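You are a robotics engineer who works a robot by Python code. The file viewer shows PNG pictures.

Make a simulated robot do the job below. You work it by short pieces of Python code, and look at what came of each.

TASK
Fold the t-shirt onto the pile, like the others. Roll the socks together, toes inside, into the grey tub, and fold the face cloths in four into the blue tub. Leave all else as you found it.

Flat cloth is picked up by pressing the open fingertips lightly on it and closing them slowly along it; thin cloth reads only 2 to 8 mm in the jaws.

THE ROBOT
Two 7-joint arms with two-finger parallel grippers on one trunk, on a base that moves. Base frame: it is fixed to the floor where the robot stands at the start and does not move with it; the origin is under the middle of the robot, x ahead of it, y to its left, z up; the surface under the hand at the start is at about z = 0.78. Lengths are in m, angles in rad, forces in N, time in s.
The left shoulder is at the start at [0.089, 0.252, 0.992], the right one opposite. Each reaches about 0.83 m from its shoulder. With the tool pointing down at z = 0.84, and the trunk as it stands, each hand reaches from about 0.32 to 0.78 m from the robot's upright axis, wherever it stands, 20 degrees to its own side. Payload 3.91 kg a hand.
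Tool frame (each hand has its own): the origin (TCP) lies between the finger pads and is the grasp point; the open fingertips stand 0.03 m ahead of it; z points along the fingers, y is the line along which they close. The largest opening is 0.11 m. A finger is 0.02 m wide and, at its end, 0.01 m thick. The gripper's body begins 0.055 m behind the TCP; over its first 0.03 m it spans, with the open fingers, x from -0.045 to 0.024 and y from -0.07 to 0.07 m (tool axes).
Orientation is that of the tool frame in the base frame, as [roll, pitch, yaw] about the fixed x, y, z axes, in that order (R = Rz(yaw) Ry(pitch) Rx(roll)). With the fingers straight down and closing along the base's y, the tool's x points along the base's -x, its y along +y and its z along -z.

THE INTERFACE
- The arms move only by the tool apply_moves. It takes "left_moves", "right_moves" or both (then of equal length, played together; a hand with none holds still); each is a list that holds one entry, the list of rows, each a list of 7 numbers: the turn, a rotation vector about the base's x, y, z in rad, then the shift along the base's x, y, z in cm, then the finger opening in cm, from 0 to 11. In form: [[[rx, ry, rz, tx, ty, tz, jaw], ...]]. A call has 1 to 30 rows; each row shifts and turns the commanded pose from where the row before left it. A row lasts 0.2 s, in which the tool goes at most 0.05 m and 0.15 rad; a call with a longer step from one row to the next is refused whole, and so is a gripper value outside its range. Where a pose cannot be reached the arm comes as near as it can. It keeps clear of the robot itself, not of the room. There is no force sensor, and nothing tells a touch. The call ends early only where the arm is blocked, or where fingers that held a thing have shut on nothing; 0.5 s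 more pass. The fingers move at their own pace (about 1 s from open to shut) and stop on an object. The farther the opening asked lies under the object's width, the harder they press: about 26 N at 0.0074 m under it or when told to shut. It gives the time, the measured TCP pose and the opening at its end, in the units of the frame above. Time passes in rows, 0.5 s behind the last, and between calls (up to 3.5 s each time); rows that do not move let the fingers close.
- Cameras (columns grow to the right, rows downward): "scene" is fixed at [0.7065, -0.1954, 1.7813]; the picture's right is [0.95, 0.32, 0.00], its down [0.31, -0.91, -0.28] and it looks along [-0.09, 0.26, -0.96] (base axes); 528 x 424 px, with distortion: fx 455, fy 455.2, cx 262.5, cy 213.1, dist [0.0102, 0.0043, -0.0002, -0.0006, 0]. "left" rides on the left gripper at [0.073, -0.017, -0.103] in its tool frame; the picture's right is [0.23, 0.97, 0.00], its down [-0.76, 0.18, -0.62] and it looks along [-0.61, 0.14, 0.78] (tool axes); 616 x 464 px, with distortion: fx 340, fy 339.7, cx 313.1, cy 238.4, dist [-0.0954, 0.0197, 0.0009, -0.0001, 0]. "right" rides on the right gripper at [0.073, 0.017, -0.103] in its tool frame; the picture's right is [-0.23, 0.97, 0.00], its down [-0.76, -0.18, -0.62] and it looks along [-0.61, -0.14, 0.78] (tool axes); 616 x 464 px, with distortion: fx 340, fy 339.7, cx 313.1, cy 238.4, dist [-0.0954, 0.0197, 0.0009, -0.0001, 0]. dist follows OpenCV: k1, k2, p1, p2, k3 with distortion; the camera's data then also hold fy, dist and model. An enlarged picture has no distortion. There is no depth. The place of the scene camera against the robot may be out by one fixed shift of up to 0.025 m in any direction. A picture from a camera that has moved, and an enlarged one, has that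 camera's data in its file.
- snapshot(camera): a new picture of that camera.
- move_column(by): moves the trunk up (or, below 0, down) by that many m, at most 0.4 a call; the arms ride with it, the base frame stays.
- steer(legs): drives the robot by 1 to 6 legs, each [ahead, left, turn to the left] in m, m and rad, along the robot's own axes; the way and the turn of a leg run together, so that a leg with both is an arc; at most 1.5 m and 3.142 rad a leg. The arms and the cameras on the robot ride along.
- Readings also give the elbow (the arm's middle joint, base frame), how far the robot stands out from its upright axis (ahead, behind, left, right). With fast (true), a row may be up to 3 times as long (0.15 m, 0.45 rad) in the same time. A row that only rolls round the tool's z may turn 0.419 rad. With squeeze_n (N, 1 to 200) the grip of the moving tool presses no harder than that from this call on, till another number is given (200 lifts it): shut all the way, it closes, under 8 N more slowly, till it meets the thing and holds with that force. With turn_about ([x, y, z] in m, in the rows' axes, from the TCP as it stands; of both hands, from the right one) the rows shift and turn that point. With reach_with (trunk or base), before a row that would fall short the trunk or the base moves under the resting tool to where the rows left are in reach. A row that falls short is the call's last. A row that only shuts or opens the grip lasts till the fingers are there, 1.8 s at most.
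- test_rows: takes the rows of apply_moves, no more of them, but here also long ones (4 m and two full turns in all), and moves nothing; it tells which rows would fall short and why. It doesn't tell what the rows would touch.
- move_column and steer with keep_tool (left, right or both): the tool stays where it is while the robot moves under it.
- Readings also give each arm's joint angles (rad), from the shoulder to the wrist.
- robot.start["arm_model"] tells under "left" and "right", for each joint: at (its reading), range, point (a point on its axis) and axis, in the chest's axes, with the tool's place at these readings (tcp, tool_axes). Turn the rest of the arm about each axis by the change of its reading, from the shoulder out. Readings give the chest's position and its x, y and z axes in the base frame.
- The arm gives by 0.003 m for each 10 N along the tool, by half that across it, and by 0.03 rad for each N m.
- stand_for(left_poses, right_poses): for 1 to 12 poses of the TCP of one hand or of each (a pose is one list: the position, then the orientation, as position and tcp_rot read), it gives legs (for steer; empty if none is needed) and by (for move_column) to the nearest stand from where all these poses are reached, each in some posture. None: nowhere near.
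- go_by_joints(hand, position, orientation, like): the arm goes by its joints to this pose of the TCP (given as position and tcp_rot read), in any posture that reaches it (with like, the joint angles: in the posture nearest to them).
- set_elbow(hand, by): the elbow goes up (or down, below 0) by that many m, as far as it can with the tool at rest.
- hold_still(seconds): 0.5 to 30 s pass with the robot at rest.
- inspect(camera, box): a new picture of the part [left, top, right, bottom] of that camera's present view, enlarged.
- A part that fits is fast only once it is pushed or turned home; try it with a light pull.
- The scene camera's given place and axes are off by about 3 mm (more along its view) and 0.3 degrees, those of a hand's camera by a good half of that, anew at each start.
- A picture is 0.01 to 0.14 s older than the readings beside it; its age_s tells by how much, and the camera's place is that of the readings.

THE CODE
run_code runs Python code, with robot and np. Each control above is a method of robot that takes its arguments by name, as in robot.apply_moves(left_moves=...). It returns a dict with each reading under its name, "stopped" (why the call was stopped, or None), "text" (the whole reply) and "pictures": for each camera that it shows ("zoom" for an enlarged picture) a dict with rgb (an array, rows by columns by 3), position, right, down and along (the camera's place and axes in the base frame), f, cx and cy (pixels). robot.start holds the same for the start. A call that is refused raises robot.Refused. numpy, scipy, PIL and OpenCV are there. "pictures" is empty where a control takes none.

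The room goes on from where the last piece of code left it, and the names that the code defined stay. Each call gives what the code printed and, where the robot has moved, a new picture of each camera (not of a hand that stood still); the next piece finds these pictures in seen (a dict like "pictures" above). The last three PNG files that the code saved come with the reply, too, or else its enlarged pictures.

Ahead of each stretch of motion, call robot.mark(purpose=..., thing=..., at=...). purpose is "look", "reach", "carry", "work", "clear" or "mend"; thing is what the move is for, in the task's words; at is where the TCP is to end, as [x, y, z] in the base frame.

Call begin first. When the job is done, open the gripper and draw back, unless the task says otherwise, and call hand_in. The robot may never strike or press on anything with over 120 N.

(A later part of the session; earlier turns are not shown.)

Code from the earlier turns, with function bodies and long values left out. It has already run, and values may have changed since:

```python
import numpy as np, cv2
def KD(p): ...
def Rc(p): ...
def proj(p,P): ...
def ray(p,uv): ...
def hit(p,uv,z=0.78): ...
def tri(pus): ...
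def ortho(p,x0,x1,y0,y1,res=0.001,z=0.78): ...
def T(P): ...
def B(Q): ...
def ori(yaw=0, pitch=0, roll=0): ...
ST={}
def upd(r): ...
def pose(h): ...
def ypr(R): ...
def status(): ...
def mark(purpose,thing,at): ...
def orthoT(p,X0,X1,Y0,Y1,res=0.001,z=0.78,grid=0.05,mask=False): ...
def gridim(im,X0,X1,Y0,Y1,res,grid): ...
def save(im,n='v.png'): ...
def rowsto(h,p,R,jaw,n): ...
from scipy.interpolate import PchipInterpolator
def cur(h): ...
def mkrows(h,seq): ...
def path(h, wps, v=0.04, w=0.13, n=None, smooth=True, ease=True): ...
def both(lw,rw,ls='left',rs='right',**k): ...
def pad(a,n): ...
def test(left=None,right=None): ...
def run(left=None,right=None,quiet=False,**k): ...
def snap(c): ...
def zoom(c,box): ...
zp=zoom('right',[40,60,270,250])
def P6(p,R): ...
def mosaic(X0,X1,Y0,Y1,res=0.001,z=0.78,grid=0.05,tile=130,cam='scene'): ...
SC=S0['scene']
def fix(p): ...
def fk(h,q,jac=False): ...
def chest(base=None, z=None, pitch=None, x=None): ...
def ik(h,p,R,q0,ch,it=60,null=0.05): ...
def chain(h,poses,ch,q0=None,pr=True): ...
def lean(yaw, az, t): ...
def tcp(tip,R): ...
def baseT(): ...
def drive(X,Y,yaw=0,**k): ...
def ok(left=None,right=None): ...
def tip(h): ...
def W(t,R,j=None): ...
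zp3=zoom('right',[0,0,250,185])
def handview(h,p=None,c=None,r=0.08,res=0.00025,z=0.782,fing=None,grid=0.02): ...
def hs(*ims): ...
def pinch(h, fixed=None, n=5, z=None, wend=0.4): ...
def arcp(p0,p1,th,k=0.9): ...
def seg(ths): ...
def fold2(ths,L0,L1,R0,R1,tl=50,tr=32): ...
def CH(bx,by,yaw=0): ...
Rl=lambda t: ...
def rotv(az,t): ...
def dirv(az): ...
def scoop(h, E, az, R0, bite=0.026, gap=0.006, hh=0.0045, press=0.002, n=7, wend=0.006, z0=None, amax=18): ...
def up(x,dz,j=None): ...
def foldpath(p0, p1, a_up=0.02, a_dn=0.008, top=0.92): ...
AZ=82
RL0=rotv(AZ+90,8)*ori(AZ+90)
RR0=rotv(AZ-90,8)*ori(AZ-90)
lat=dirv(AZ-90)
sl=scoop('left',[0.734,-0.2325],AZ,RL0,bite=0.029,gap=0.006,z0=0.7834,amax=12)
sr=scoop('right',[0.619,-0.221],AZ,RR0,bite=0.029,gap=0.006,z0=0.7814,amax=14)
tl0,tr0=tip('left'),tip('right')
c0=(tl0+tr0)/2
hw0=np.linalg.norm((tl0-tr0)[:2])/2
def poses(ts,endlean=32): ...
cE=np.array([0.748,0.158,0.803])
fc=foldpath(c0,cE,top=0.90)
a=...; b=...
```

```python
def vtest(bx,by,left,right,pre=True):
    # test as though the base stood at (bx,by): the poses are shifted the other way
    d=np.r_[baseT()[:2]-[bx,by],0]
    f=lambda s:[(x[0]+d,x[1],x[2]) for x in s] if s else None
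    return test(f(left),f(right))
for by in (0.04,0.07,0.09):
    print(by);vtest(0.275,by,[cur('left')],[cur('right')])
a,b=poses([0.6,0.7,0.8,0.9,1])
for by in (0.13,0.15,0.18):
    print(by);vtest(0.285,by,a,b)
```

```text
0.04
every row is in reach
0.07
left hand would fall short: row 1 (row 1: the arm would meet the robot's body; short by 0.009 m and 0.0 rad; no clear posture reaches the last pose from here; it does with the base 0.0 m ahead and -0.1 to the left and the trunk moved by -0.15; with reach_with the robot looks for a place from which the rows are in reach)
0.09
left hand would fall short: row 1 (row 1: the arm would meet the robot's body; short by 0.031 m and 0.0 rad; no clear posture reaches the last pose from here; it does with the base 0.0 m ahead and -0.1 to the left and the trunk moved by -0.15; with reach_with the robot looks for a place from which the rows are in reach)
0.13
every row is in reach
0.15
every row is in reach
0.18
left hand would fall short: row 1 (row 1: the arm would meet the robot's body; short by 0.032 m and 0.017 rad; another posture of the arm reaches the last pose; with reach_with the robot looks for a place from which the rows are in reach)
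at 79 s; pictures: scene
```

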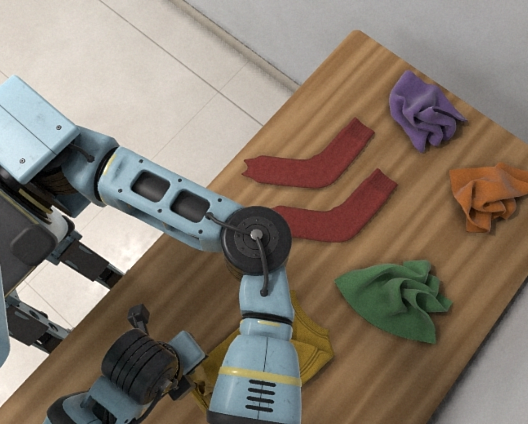

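```python
a,b=poses([0.495,0.525])
mark('work','t-shirt',poses([1])[0][0][0])
r=run(a,b,quiet=True)
r=drive(0.279,0.078,keep_tool='both');status()
if not r['stopped']:
    r=drive(0.285,0.128);status()
    print(fc(0.6),fc(0.64),(tip('left')+tip('right'))/2)
    ok(*poses([0.64,0.7,0.8,0.9,1]))
```

```text
base [ 0.278  0.085 -0.382]
left [ 0.7893 -0.024   0.994 ] [171.4   8.2   1.7] w 0.0054 q [ 2.04 -0.17 -1.45  0.98  1.65 -1.73 -2.12] elb [0.66 0.24 1.15]
right [ 0.6416 -0.0036  0.9921] [-7.5  7.8 -1.6] w 0.0032 q [ 1.95  0.47 -1.37  2.25  1.5  -1.82  1.88] elb [ 0.65 -0.3   1.13]
base [0.278 0.085] -0.4 chest [0.324 0.08  1.152] trunk [-0.406, 0.108] out [0.63, 0.29, 0.32, 0.44] t 85.7 stopped None
base [0.286 0.123 0.134]
left [0.7967 0.0218 0.9938] [171.7   8.2   1.7] w 0.0054 q [ 2.04 -0.17 -1.45  0.98  1.65 -1.73 -2.12] elb [0.67 0.29 1.15]
right [0.6494 0.0418 0.9922] [-7.1  7.8 -1.6] w 0.0032 q [ 1.95  0.47 -1.37  2.25  1.5  -1.82  1.88] elb [ 0.66 -0.25  1.12]
base [0.286 0.123] 0.1 chest [0.331 0.124 1.152] trunk [-0.406, 0.108] out [0.63, 0.29, 0.32, 0.44] t 87.1 stopped None
[0.72268392 0.02383664 0.95505259] [0.72536628 0.0380519  0.9405268 ] [0.72287018 0.03097078 0.96330377]
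every row is in reach
at 87 s; pictures: scene, right, left
```

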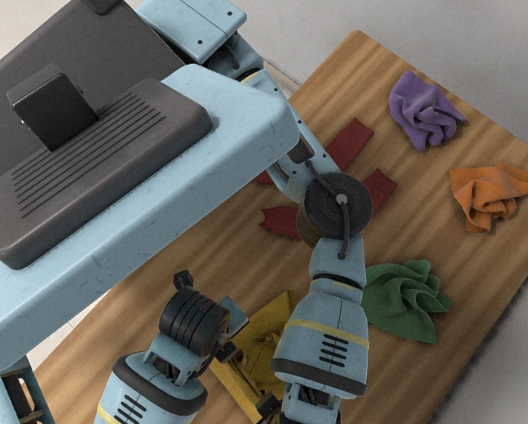

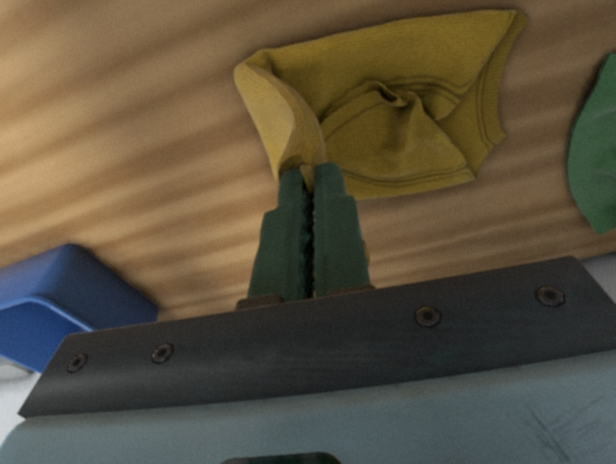

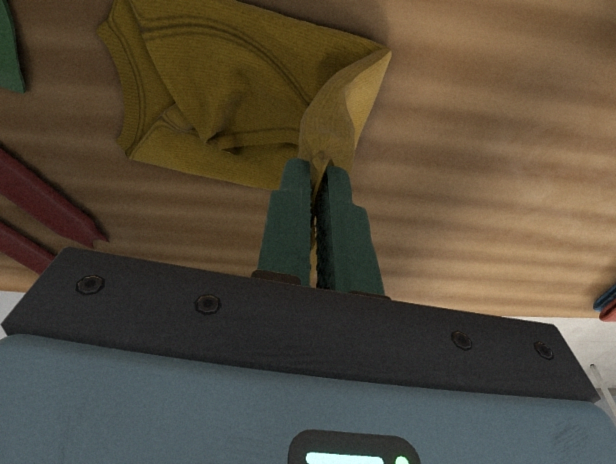

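```python
cn=(tip('left')+tip('right'))/2
pts_=[cn+ (cE-cn)*np.array([f,f,g]) for f,g in [(0.2,0.10),(0.42,0.26),(0.62,0.44),(0.79,0.63),(0.92,0.82),(0.975,0.93)]]
lns=[-6,-12,-18,-24,-29,-31]
a=[W(c+lat*0.07+[0,0,0.001],rotv(AZ,ln)*RL0,0) for c,ln in zip(pts_,lns)];b=[W(c-lat*0.07-[0,0,0.001],rotv(AZ,ln)*RR0,0) for c,ln in zip(pts_,lns)]
a,b=both(a,b,v=0.03,w=0.1)
if ok(a,b):
    r=run(a,b)
    save(hs(handview('left',z=0.79,r=0.1,res=0.0003),handview('right',z=0.79,r=0.1,res=0.0003)),'a.png')
    save(mosaic(0.58,0.9,-0.1,0.28,0.0006),'b.png')
```

```text
every row is in reach
left [0.8234 0.1594 0.8407] [168.    6.7  31.3] w 0.0053 q [ 1.6   0.37 -1.31  1.29  1.67 -1.31 -2.52] elb [0.64 0.47 1.02]
right [0.6755 0.1801 0.8391] [ -3.6   6.9 -31.4] w 0.0032 q [ 1.95 -0.28 -1.94  1.36  1.54 -1.77  1.76] elb [ 0.66 -0.01  1.11]
base [0.287 0.123] 0.1 chest [0.33  0.123 1.152] trunk [-0.406, 0.108] out [0.66, 0.29, 0.42, 0.32] t 89.6 stopped None
at 90 s; pictures: scene, right, left, a.png, b.png
```

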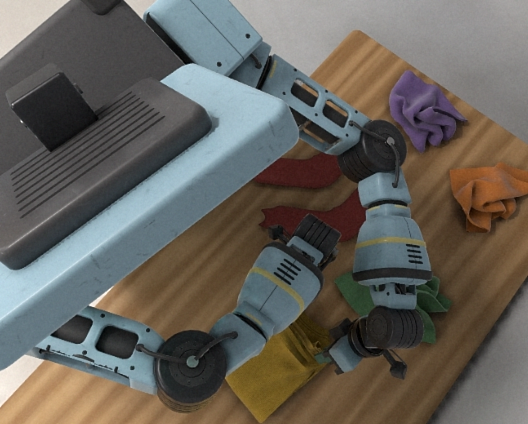

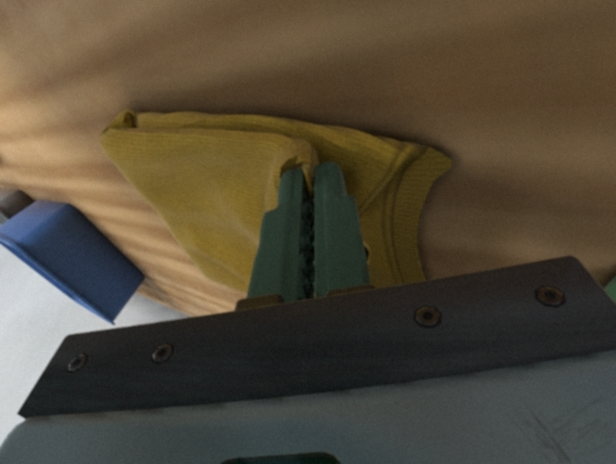

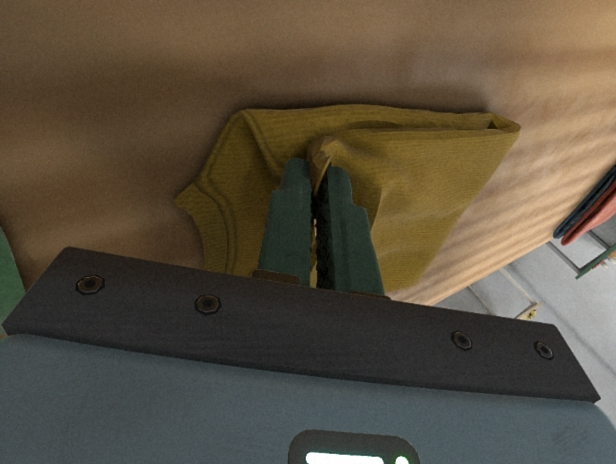

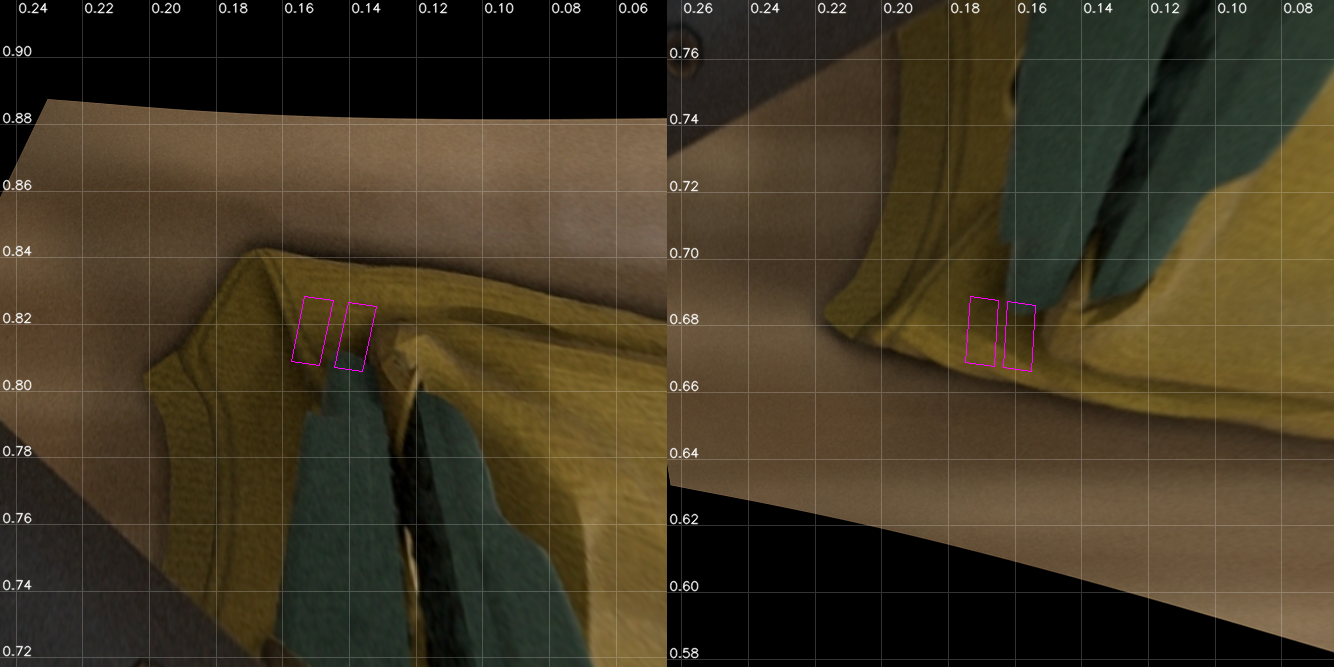

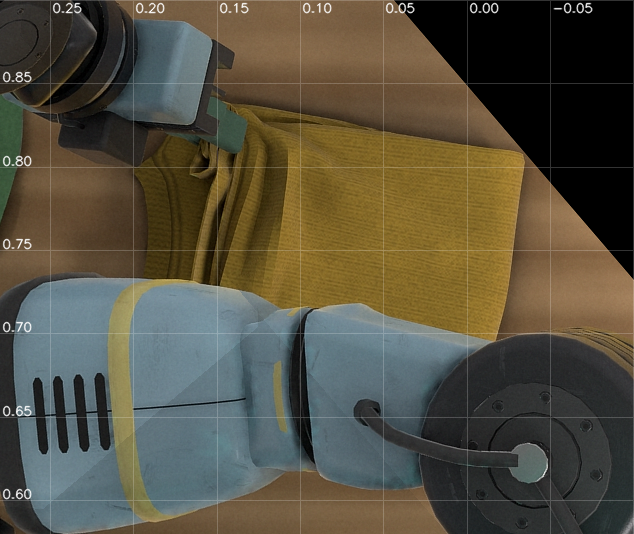

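```python
u=proj(fix(SC),B([0.78,0.13,0.8]))[0]
save(hs(zoom('scene',[u[0]-44,u[1]-35,u[0]+44,u[1]+35])['rgb'],zoom('left',[230,100,450,290])['rgb']),'a.png')
save(zoom('right',[160,100,420,300])['rgb'],'b.png')
```

```text
at 94 s; pictures: a.png, b.png
```

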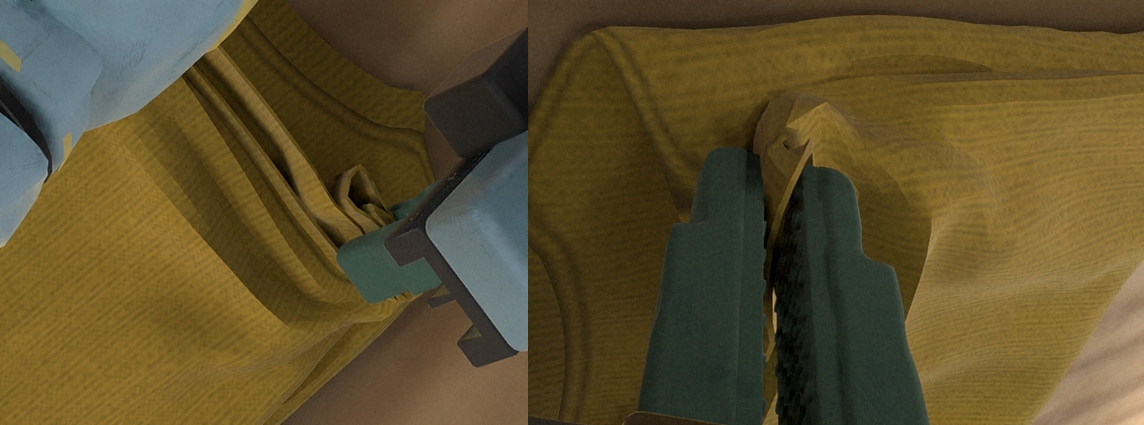

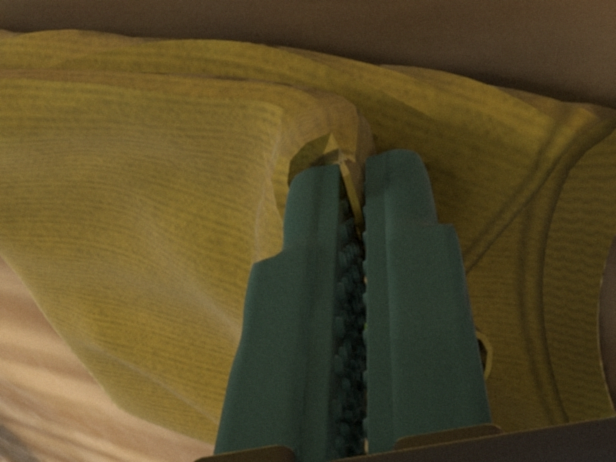

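```python
def pr(c,ln,j): return W(c+lat*0.07+[0,0,0.001],rotv(AZ,ln)*RL0,j),W(c-lat*0.07-[0,0,0.001],rotv(AZ,ln)*RR0,j)
dv=dirv(AZ);c=cE+dv*0.006+[0,0,0.005]
seq=[pr(c-dv*0.003+[0,0,0.003],-32,0),pr(c,-32,0),pr(c+dv*0.002+[0,0,0.002],-32,1.3),pr(c+dv*0.008+[0,0,0.005],-29,2.2),pr(c+dv*0.02+[0,0,0.010],-24,2.8),pr(c+dv*0.034+[0,0,0.022],-17,3.2),pr(c+dv*0.045+[0,0,0.05],-9,3.6),pr(c+dv*0.045+[0,0,0.085],-2,4.0),pr(c+dv*0.04+[0,0,0.10],0,4.0)]
a=[s[0] for s in seq];b=[s[1] for s in seq]
mark('clear','t-shirt',a[-1][0])
if ok(a,b):
    r=run(a,b)
```

```text
every row is in reach
left [0.8277 0.1937 0.9394] [ 1.722e+02  7.900e+00 -1.000e-01] w 0.0405 q [ 1.93  0.29 -1.46  1.35  1.57 -1.71 -2.22] elb [0.67 0.44 1.11]
right [0.6803 0.2139 0.9374] [-7.9  8.2  0. ] w 0.0401 q [ 1.96 -0.03 -1.56  1.73  1.36 -1.64  1.88] elb [ 0.68 -0.09  1.12]
base [0.286 0.124] 0.1 chest [0.331 0.123 1.152] trunk [-0.406, 0.108] out [0.66, 0.29, 0.39, 0.31] t 96.9 stopped None
at 97 s; pictures: scene, right, left
```

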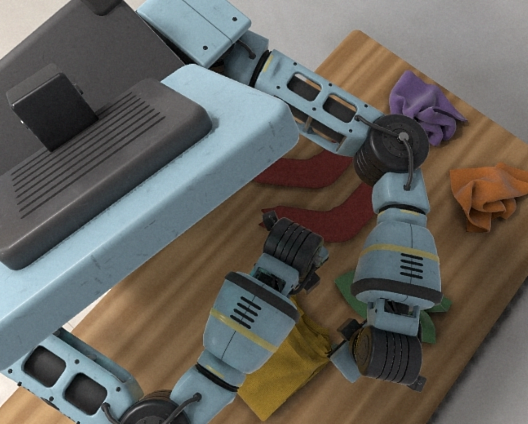

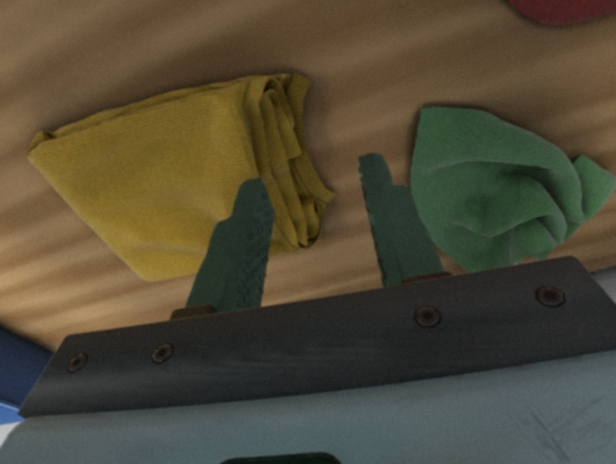

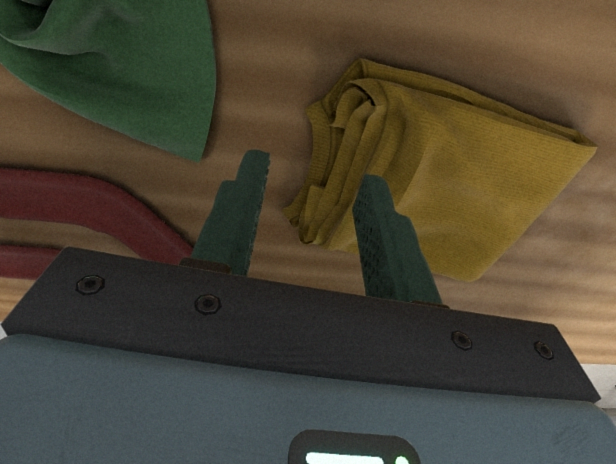

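```python
P9=dict(seen)
save(hs(zoom('left',[260,30,616,300])['rgb'],zoom('right',[10,40,366,310])['rgb']),'b.png')
for nm,l in [('fold far',[(P9['left'],(598,147)),(P9['right'],(143,281))]),('fold near',[(P9['left'],(476,281)),(P9['right'],(27,154))]),('collar far',[(P9['left'],(308,107)),(P9['right'],(334,195))]),('collar near',[(P9['left'],(284,208)),(P9['right'],(309,77))])]:
    X,e=tri(l);print(nm,T(X).round(3),e)
mark('reach','t-shirt',[0.72,-0.03,0.87])
drive(0.255,-0.04)
save(mosaic(0.58,0.9,-0.1,0.28,0.0005),'a.png')
```

```text
fold far [ 0.808 -0.026  0.808] [array([3.6, 2.2]), array([ 2.2, -1.8])]
fold near [0.643 0.005 0.814] [array([1. , 0.8]), array([ 1.7, -1. ])]
collar far [0.798 0.198 0.781] [array([2.8, 0.7]), array([ 2.2, -0.5])]
collar near [0.688 0.214 0.776] [array([1.1, 0.2]), array([ 1.4, -0.4])]
base [ 0.255 -0.043 -0.153]
at 99 s; pictures: scene, right, left, b.png, a.png
```

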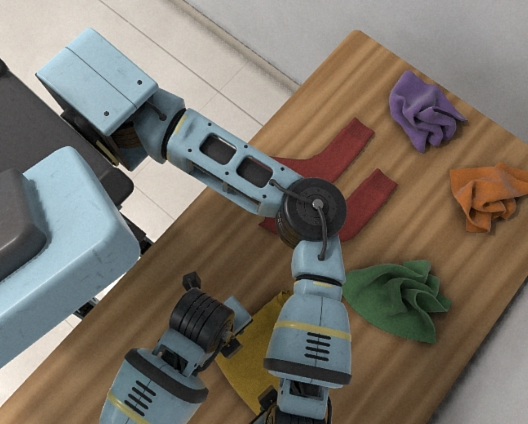

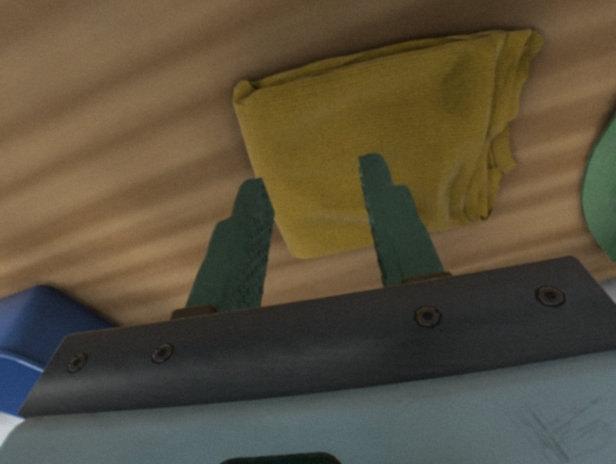

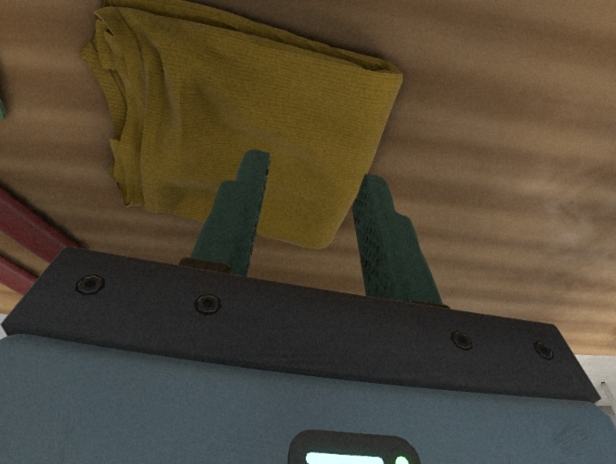

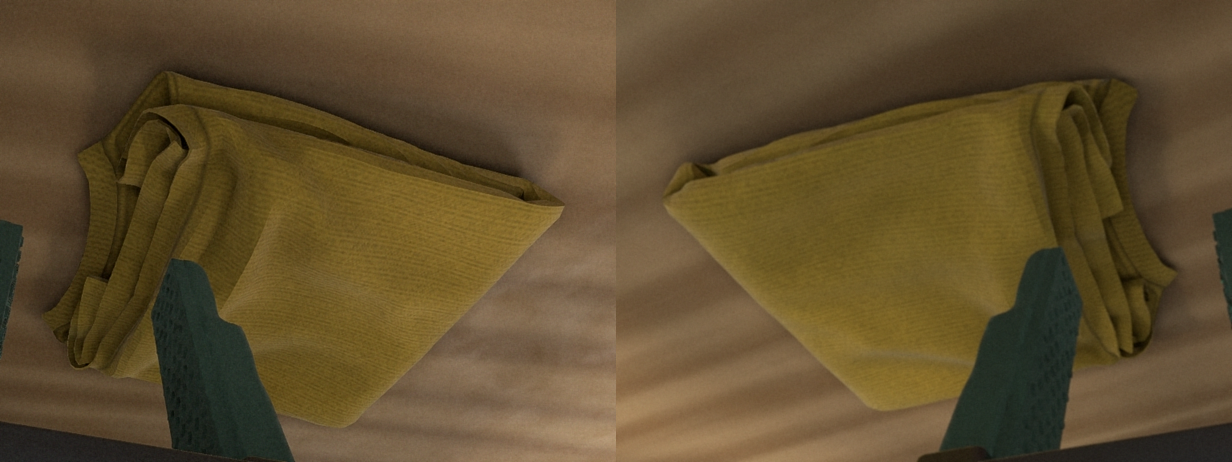

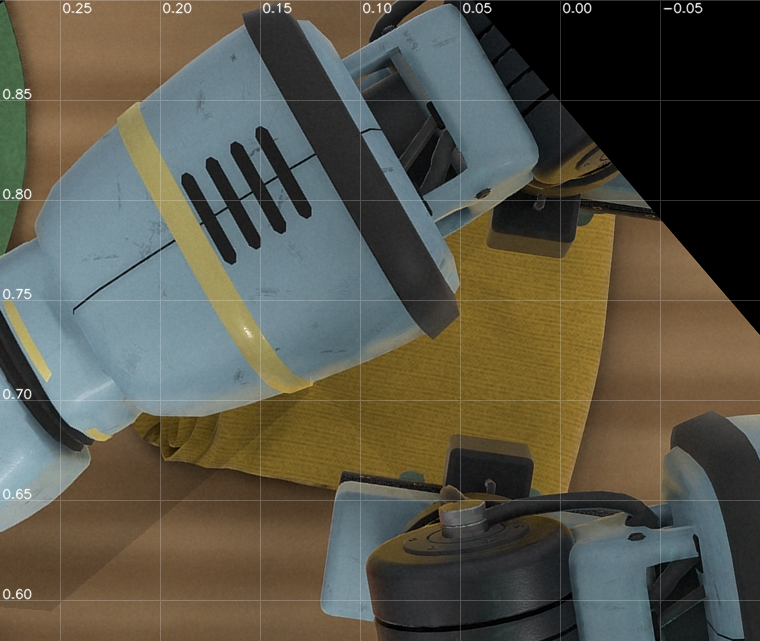

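```python
P10=dict(seen)
for nm,l in [('fold far L',[(P9['left'],(598,147)),(P10['left'],(403,74))]),('fold near R',[(P9['right'],(27,154)),(P10['right'],(234,103))])]:
    X,e=tri(l);print(nm,T(X).round(3),e)
save(hs(orthoT(P10['left'],0.6,0.88,-0.08,0.25,0.0005,z=0.797),orthoT(P10['right'],0.6,0.88,-0.08,0.25,0.0005,z=0.797)),'a.png')
save(hs(orthoT(zp,0.38,0.70,-0.72,-0.42,0.0005,z=0.818,grid=0.02),orthoT(zp3,0.38,0.70,-0.72,-0.42,0.0005,z=0.818,grid=0.02)),'b.png')
# pile poses
PA=5.5
def pilepose(c,ln,j=0,hw=0.06):
    la=dirv(PA+90)
    return W(c+la*hw,rotv(PA,ln)*rotv(PA-90,8)*ori(PA-90),j),W(c-la*hw,rotv(PA,ln)*rotv(PA+90,8)*ori(PA+90),j)
seq=[pilepose(np.array(c),ln) for c,ln in [([0.66,-0.555,1.04],0),([0.6,-0.56,0.97],10),([0.52,-0.568,0.89],25),([0.465,-0.573,0.838],45)]]
for bx in (0.0,0.04,0.08):
    print(bx);chain('left',[s[0] for s in seq],CH(bx,-0.565),q0=np.array([2,0.5,-1.5,1.5,1.5,-1.6,-0.7]));chain('right',[s[1] for s in seq],CH(bx,-0.565),q0=np.array([2,0.5,-1.5,1.5,1.5,-1.6,-0.7]))
```

```text
fold far L [ 0.808 -0.024  0.806] [array([ 0.1, -0.1]), array([-0.1,  0.1])]
fold near R [0.642 0.001 0.812] [array([-0.7, -1.5]), array([0.4, 1.7])]
0.0
l [ 0.65 -0.49  1.07] [-84.   8.   0.] q [ 2.22  0.11 -1.58  0.74  1.79 -1.63 -0.82] err 0.000 margin 0.38 j6 elb [ 0.39 -0.31  1.21]
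l [ 0.59 -0.5   1.  ] [-86.   8.  10.] q [ 2.12  0.38 -1.58  1.45  1.54 -1.41 -0.4 ] err 0.000 margin 0.60 j6 elb [ 0.38 -0.22  1.17]
l [ 0.5  -0.51  0.92] [-88.   7.  25.] q [ 1.95  0.49 -1.65  1.98  1.01 -1.37  0.06] err 0.000 margin 0.53 j4 elb [ 0.37 -0.18  1.12]
l [ 0.44 -0.51  0.86] [-90.   6.  45.] q [ 1.7   0.44 -1.79  2.22  0.33 -1.62  0.32] err 0.000 margin 0.29 j4 elb [ 0.36 -0.2   1.03]
r [ 0.67 -0.62  1.07] [96.  8.  0.] q [ 2.2  -0.1  -1.51  0.36  1.72 -1.7  -1.18] err 0.000 margin 0.30 j2 elb [ 0.39 -0.76  1.2 ]
r [ 0.6  -0.62  1.  ] [ 97.   8. -10.] q [ 2.1   0.34 -1.55  1.36  1.57 -1.41 -0.65] err 0.000 margin 0.60 j6 elb [ 0.39 -0.9   1.17]
r [ 0.51 -0.63  0.92] [ 99.   7. -25.] q [ 1.89  0.55 -1.58  1.96  1.04 -1.3  -0.22] err 0.000 margin 0.55 j4 elb [ 0.36 -0.97  1.1 ]
r [ 0.45 -0.64  0.86] [101.   6. -45.] q [ 1.53  0.62 -1.6   2.26  0.27 -1.42 -0.03] err 0.000 margin 0.26 j4 elb [ 0.31 -0.99  1.  ]
0.04
l [ 0.65 -0.49  1.07] [-84.   8.   0.] q [ 2.25  0.25 -1.59  1.07  1.83 -1.59 -0.64] err 0.000 margin 0.42 j6 elb [ 0.42 -0.26  1.21]
l [ 0.59 -0.5   1.  ] [-86.   8.  10.] q [ 2.13  0.44 -1.59  1.64  1.54 -1.41 -0.28] err 0.000 margin 0.60 j6 elb [ 0.41 -0.2   1.18]
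l [ 0.5  -0.51  0.92] [-88.   7.  25.] q [ 1.98  0.5  -1.7   2.12  0.99 -1.4   0.19] err 0.000 margin 0.39 j4 elb [ 0.41 -0.18  1.12]
l [ 0.44 -0.51  0.86] [-90.   6.  45.] q [ 1.76  0.39 -1.91  2.32  0.33 -1.71  0.47] err 0.000 margin 0.19 j4 elb [ 0.41 -0.21  1.05]
r [ 0.67 -0.62  1.07] [96.  8.  0.] q [ 2.24  0.14 -1.59  0.9   1.84 -1.62 -0.89] err 0.000 margin 0.39 j6 elb [ 0.43 -0.83  1.21]
r [ 0.6  -0.62  1.  ] [ 97.   8. -10.] q [ 2.12  0.41 -1.57  1.56  1.57 -1.4  -0.52] err 0.000 margin 0.61 j6 elb [ 0.42 -0.92  1.17]
r [ 0.51 -0.63  0.92] [ 99.   7. -25.] q [ 1.91  0.57 -1.62  2.1   1.01 -1.33 -0.1 ] err 0.000 margin 0.41 j4 elb [ 0.4  -0.97  1.11]
r [ 0.45 -0.64  0.86] [101.   6. -45.] q [ 1.5   0.62 -1.65  2.36  0.21 -1.52  0.03] err 0.000 margin 0.15 j4 elb [ 0.35 -0.99  1.  ]
0.08
l [ 0.65 -0.49  1.07] [-84.   8.   0.] q [ 2.26  0.35 -1.59  1.32  1.84 -1.56 -0.49] err 0.000 margin 0.45 j6 elb [ 0.46 -0.23  1.22]
l [ 0.59 -0.5   1.  ] [-86.   8.  10.] q [ 2.15  0.49 -1.6   1.81  1.53 -1.41 -0.16] err 0.000 margin 0.60 j6 elb [ 0.45 -0.18  1.18]
l [ 0.5  -0.51  0.92] [-88.   7.  25.] q [ 2.01  0.49 -1.75  2.25  0.98 -1.44  0.32] err 0.000 margin 0.27 j4 elb [ 0.45 -0.18  1.13]
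l [ 0.44 -0.51  0.86] [-90.   6.  45.] q [ 1.87  0.27 -2.07  2.4   0.39 -1.78  0.7 ] err 0.000 margin 0.11 j4 elb [ 0.46 -0.25  1.08]
r [ 0.67 -0.62  1.07] [96.  8.  0.] q [ 2.26  0.26 -1.59  1.18  1.86 -1.58 -0.73] err 0.000 margin 0.43 j6 elb [ 0.46 -0.87  1.22]
r [ 0.6  -0.62  1.  ] [ 97.   8. -10.] q [ 2.13  0.46 -1.58  1.73  1.56 -1.4  -0.4 ] err 0.000 margin 0.61 j6 elb [ 0.45 -0.94  1.17]
r [ 0.51 -0.63  0.92] [ 99.   7. -25.] q [ 1.93  0.58 -1.66  2.23  0.98 -1.37  0.02] err 0.000 margin 0.28 j4 elb [ 0.44 -0.97  1.11]
r [ 0.45 -0.64  0.86] [101.   6. -45.] q [ 1.47  0.6  -1.7   2.46  0.13 -1.63  0.08] err 0.000 margin 0.05 j4 elb [ 0.39 -0.98  0.98]
at 99 s; pictures: a.png, b.png
```

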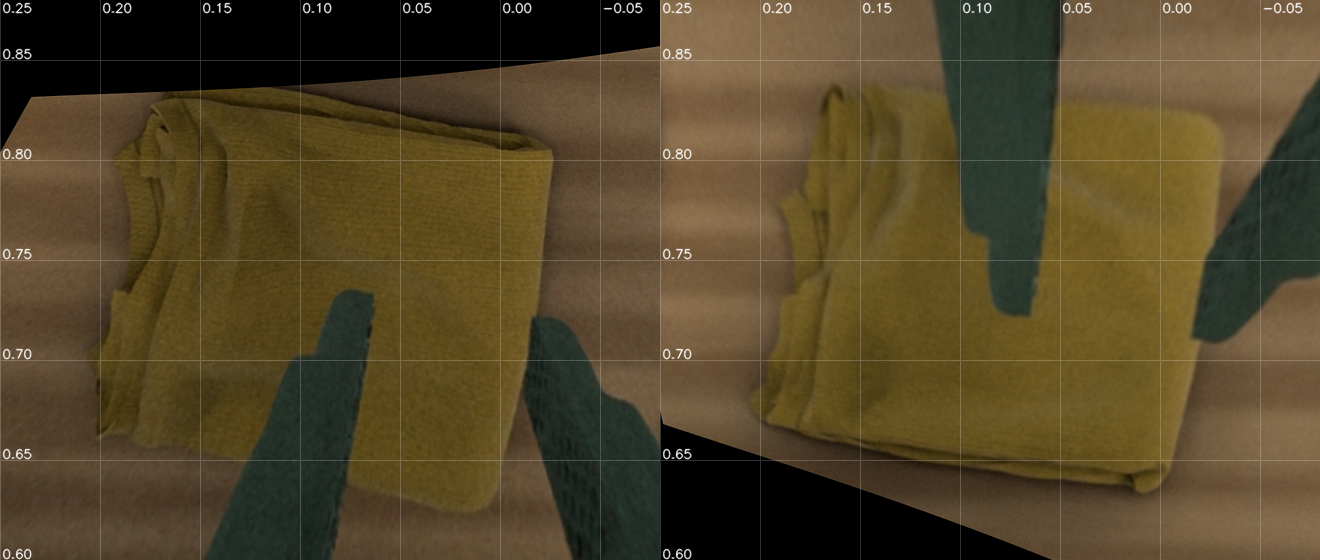

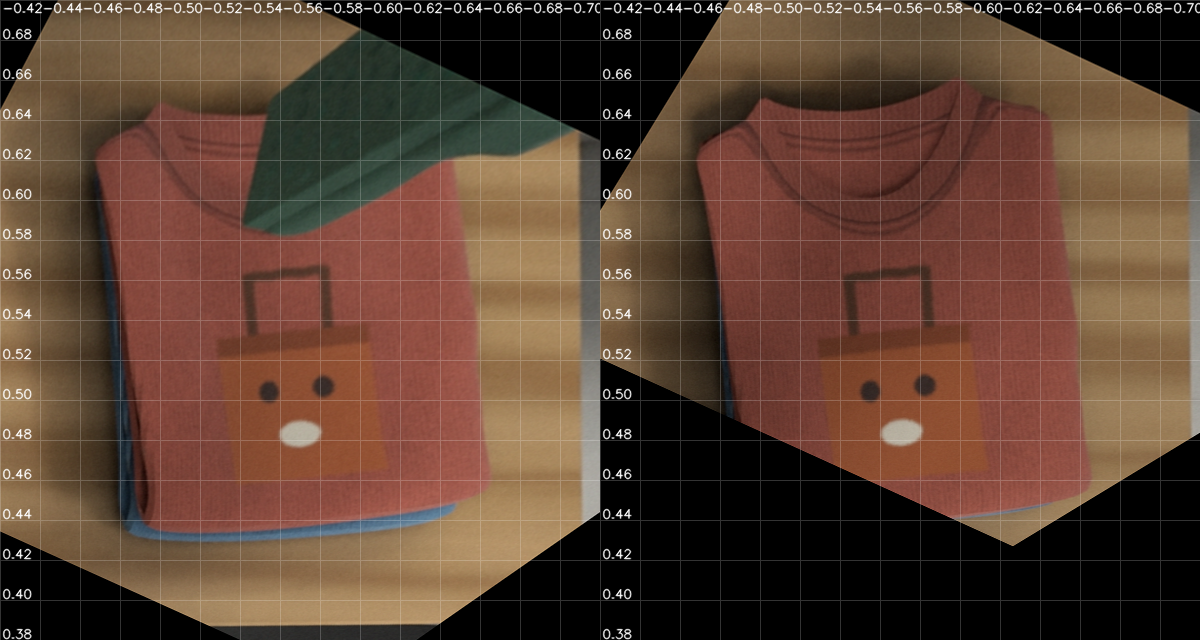

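```python
sl=scoop('left',[0.784,-0.0235],AZ,RL0,bite=0.034,gap=0.008,hh=0.009,z0=0.7834,amax=18,wend=0.011,n=8)
sr=scoop('right',[0.665,-0.006],AZ,RR0,bite=0.034,gap=0.008,hh=0.009,z0=0.7818,amax=18,wend=0.011,n=8)
a,b=both([up(sl[0],0.045),up(sl[0],0.015),sl[0]],[up(sr[0],0.045),up(sr[0],0.015),sr[0]],v=0.03)
mark('reach','t-shirt',sl[0][0])
if ok(a,b):
    r=run(a,b,quiet=True)
    for h,s in(('left',sl),('right',sr)): print(h,(pose(h)[0]-s[0][0]).round(4))
    save(hs(zoom('left',[200,80,440,260])['rgb'],zoom('right',[200,80,440,260])['rgb']),'b.png')
```

```text
every row is in reach
left [0.0001 0.0004 0.0024]
right [ 0.0003 -0.0001  0.0021]
at 101 s; pictures: scene, right, left, b.png
```

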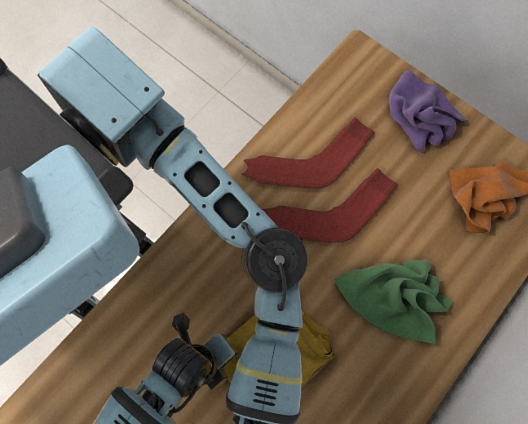

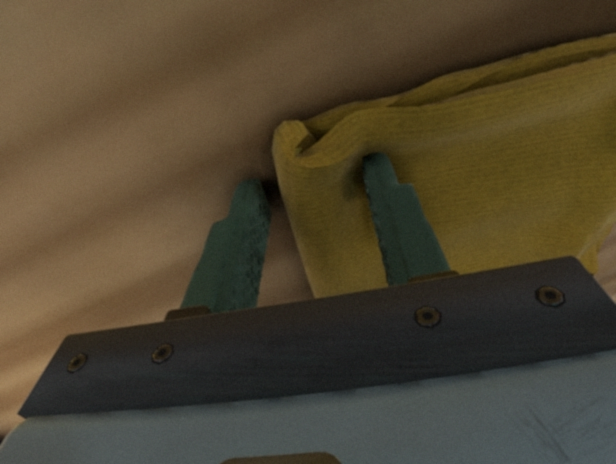

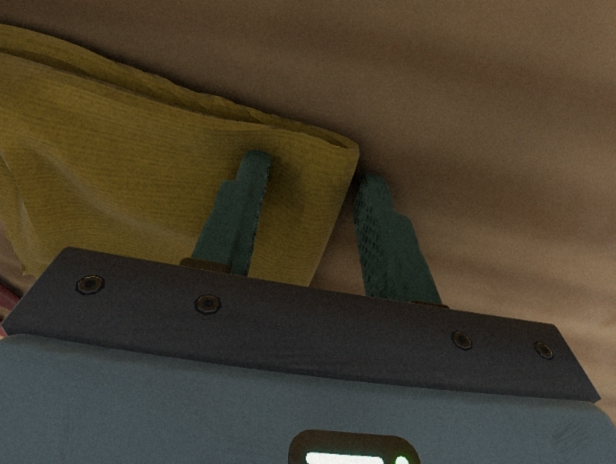

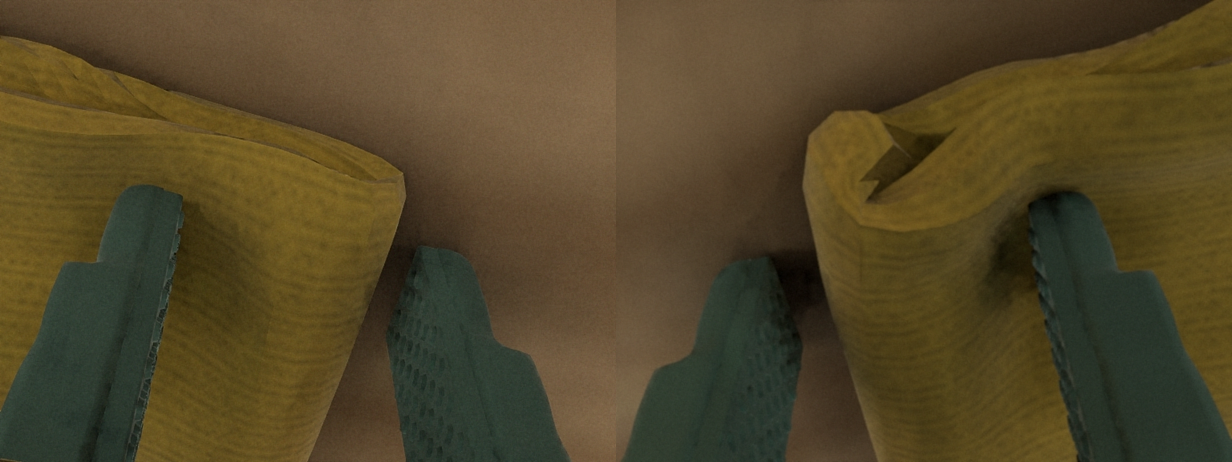

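```python
mark('carry','t-shirt',[0.73,0.1,0.95])
r=run(sl[1:]+[sl[-1]],sr[1:]+[sr[-1]])
tl0,tr0=tip('left'),tip('right');c0=(tl0+tr0)/2;hw0=np.linalg.norm((tl0-tr0)[:2])/2;print(c0,hw0)
def pr(c,ln,j=0,az=AZ,hw=hw0):
    la=dirv(az-90)
    return W(c+la*hw+[0,0,0.0008],rotv(az,ln)*rotv(az+90,8)*ori(az+90),j),W(c-la*hw-[0,0,0.0008],rotv(az,ln)*rotv(az-90,8)*ori(az-90),j)
if ST['left_width']>0.005 and ST['right_width']>0.005:
    seq=[pr(c0+dv*u+[0,0,z],ln) for u,z,ln in [(0.001,0.01,18),(0.008,0.035,16),(0.022,0.065,13),(0.04,0.095,10),(0.06,0.125,7)]]
    a=[s[0] for s in seq];b=[s[1] for s in seq]
    if ok(a,b): r=run(a,b)
```

```text
left [ 0.7909 -0.0051  0.8184] [174.5   7.6 -18. ] w 0.0088 q [ 1.81  0.   -1.69  1.05  1.37 -1.69 -2.18] elb [0.64 0.18 1.07]
right [0.664  0.0142 0.8165] [-10.6   7.8  18.2] w 0.0087 q [ 1.69  0.25 -1.68  1.87  0.98 -1.22  1.87] elb [ 0.63 -0.35  1.03]
base [ 0.254 -0.043] -0.2 chest [ 0.299 -0.04   1.152] trunk [-0.406, 0.108] out [0.65, 0.29, 0.31, 0.36] t 108.2 stopped None
[0.72880286 0.01362009 0.78919386] 0.05993465910494118
every row is in reach
left [0.7998 0.0606 0.9444] [172.8   8.   -7.2] w 0.0083 q [ 1.96  0.31 -1.51  1.36  1.54 -1.78 -2.23] elb [0.64 0.28 1.12]
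right [0.6727 0.0788 0.9428] [-9.1  8.   7.3] w 0.008 q [ 1.93 -0.04 -1.52  1.65  1.31 -1.54  1.83] elb [ 0.65 -0.25  1.11]
base [ 0.254 -0.043] -0.2 chest [ 0.299 -0.04   1.152] trunk [-0.406, 0.108] out [0.66, 0.29, 0.39, 0.31] t 109.7 stopped None
at 110 s; pictures: scene, right, left
```

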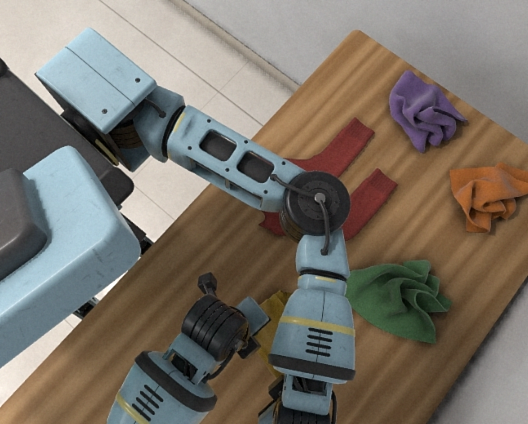

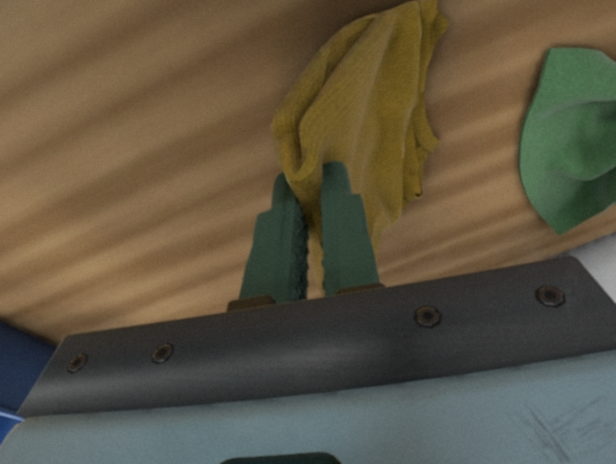

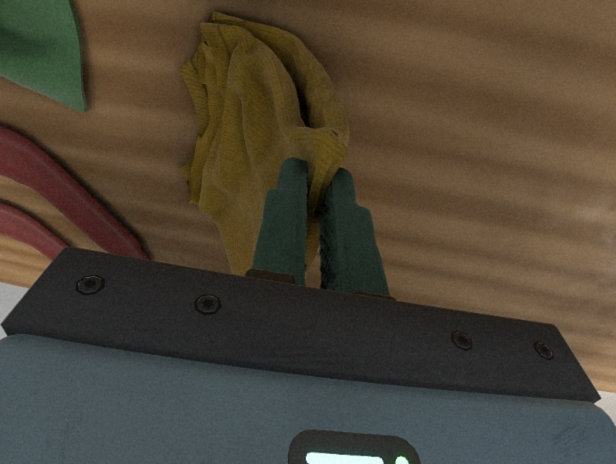

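```python
cn=c0+dv*0.06+[0,0,0.125]
key=[(cn+dv*0.025+[0,0,0.05],3,82),(cn+dv*0.035+[0,0,0.10],0,84),(np.array([0.742,0.07,1.04]),0,105),(np.array([0.745,0.01,1.045]),0,145),(np.array([0.75,-0.035,1.045]),0,186)]
# fine steps, so that both hands keep their spacing while they turn
K=np.array([np.r_[cn,7,82]]+[np.r_[k[0],k[1],k[2]] for k in key]);s=np.r_[0,np.cumsum([max(np.linalg.norm(d[:3])/0.032,abs(d[4])/7.0) for d in np.diff(K,axis=0)])]
f=PchipInterpolator(s,K);N=int(np.ceil(s[-1]))+1;ts=np.r_[np.linspace(0,s[-1]-0.35,N)[1:],s[-1]]
seq=[pr(f(t)[:3],f(t)[3],0,f(t)[4]) for t in ts];a=[x[0] for x in seq];b=[x[1] for x in seq];print(len(a))
mark('carry','t-shirt',a[-1][0])
if ok(a,b): r=run(a,b)
```

```text
19
every row is in reach
left [0.7434 0.0286 1.0749] [-83.8   8.2   0.1] w 0.0082 q [ 2.28  0.47 -1.55  1.7   1.85 -1.54 -0.21] elb [0.62 0.34 1.22]
right [ 0.7563 -0.0982  1.0735] [96.2  8.1 -0.2] w 0.0078 q [ 2.06  0.38 -1.25  1.61  1.67 -1.77 -0.42] elb [ 0.64 -0.39  1.16]
base [ 0.254 -0.043] -0.2 chest [ 0.299 -0.04   1.152] trunk [-0.406, 0.108] out [0.56, 0.29, 0.44, 0.42] t 113.9 stopped None
at 114 s; pictures: scene, right, left
```

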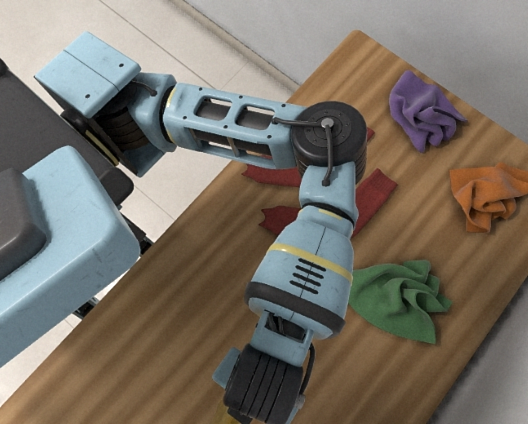

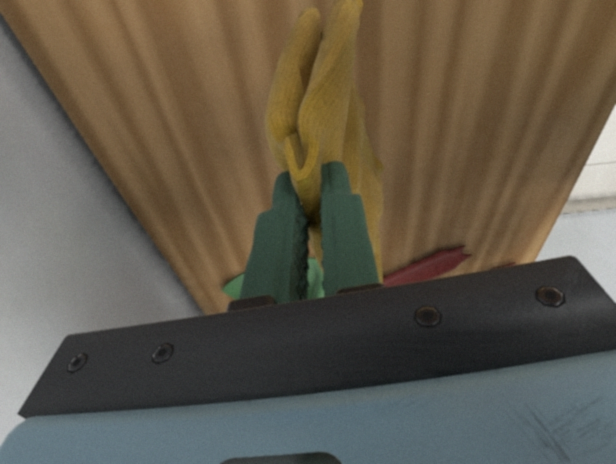

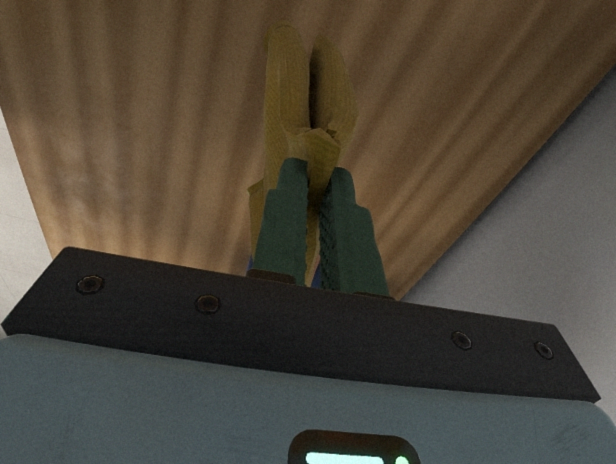

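```python
mark('carry','t-shirt',[0.54,-0.565,1.07])
r=drive(0.04,-0.575);status()
P11={h:snap(h) for h in('left','right')}
save(hs(orthoT(P11['left'],0.36,0.8,-0.75,-0.4,0.0006,z=0.818),orthoT(P11['right'],0.36,0.8,-0.75,-0.4,0.0006,z=0.818)),'a.png')
```

```text
base [ 0.04  -0.57   0.019]
left [ 0.5316 -0.5013  1.0749] [-84.1   8.2   0.1] w 0.0082 q [ 2.28  0.47 -1.55  1.7   1.85 -1.54 -0.21] elb [ 0.41 -0.19  1.22]
right [ 0.5447 -0.6283  1.0739] [95.9  8.  -0.2] w 0.0078 q [ 2.06  0.38 -1.25  1.61  1.67 -1.77 -0.42] elb [ 0.42 -0.92  1.16]
base [ 0.04 -0.57] 0.0 chest [ 0.087 -0.569  1.152] trunk [-0.406, 0.108] out [0.56, 0.29, 0.44, 0.42] t 119.2 stopped None
at 119 s; pictures: scene, right, left, a.png
```

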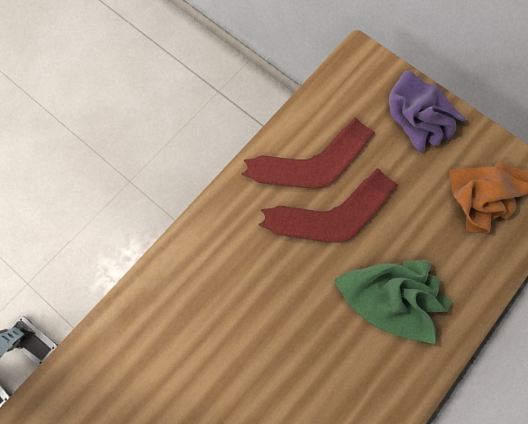

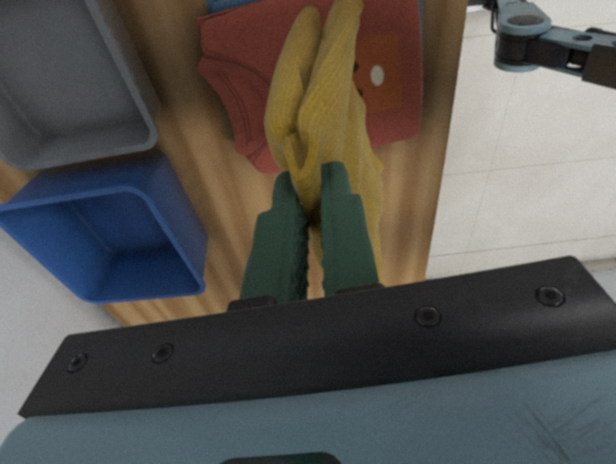

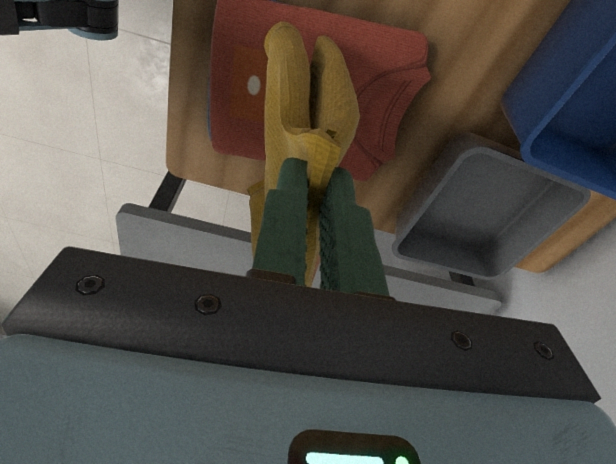

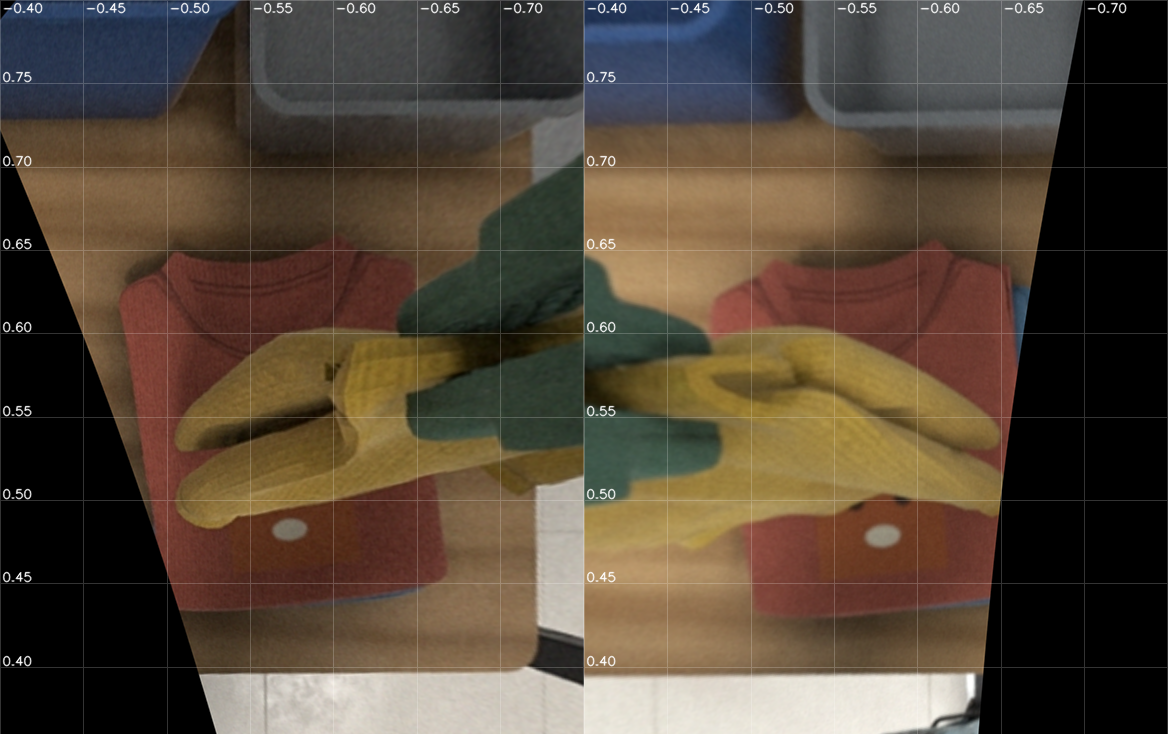

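```python
N0=np.array([0.440,-0.577,0]);ax=dirv(6)
def pp(s,z,ln,j=0): return pr(N0+ax*s+[0,0,z],-ln,j,186)
def dual(keys,**k):
    q=[pp(*x) for x in keys];return both([x[0] for x in q],[x[1] for x in q],**k)
ok(*dual([(0.25,1.04,8),(0.255,0.985,18),(0.2,0.975,22),(0.15,0.955,28),(0.1,0.92,35),(0.055,0.875,42),(0.027,0.842,45)],v=0.04))
a,b=dual([(0.225,1.04,8),(0.255,1.015,14),(0.25,0.987,18),(0.2,0.975,22),(0.15,0.955,28)],v=0.025)
mark('carry','t-shirt',pp(0.027,0.842,45)[0][0])
if ok(a,b): r=run(a,b)
```

```text
every row is in reach
every row is in reach
left [ 0.5687 -0.4993  0.9826] [-87.8   7.5  28. ] w 0.008 q [ 2.2   0.5  -1.76  1.96  1.18 -1.27  0.04] elb [ 0.41 -0.18  1.19]
right [ 0.5813 -0.6271  0.98  ] [ 99.9   7.1 -28.5] w 0.0077 q [ 1.9   0.5  -1.42  1.9   1.07 -1.41 -0.32] elb [ 0.41 -0.96  1.11]
base [ 0.04 -0.57] 0.0 chest [ 0.087 -0.57   1.153] trunk [-0.406, 0.108] out [0.57, 0.29, 0.45, 0.45] t 122.8 stopped None
at 123 s; pictures: scene, right, left
```

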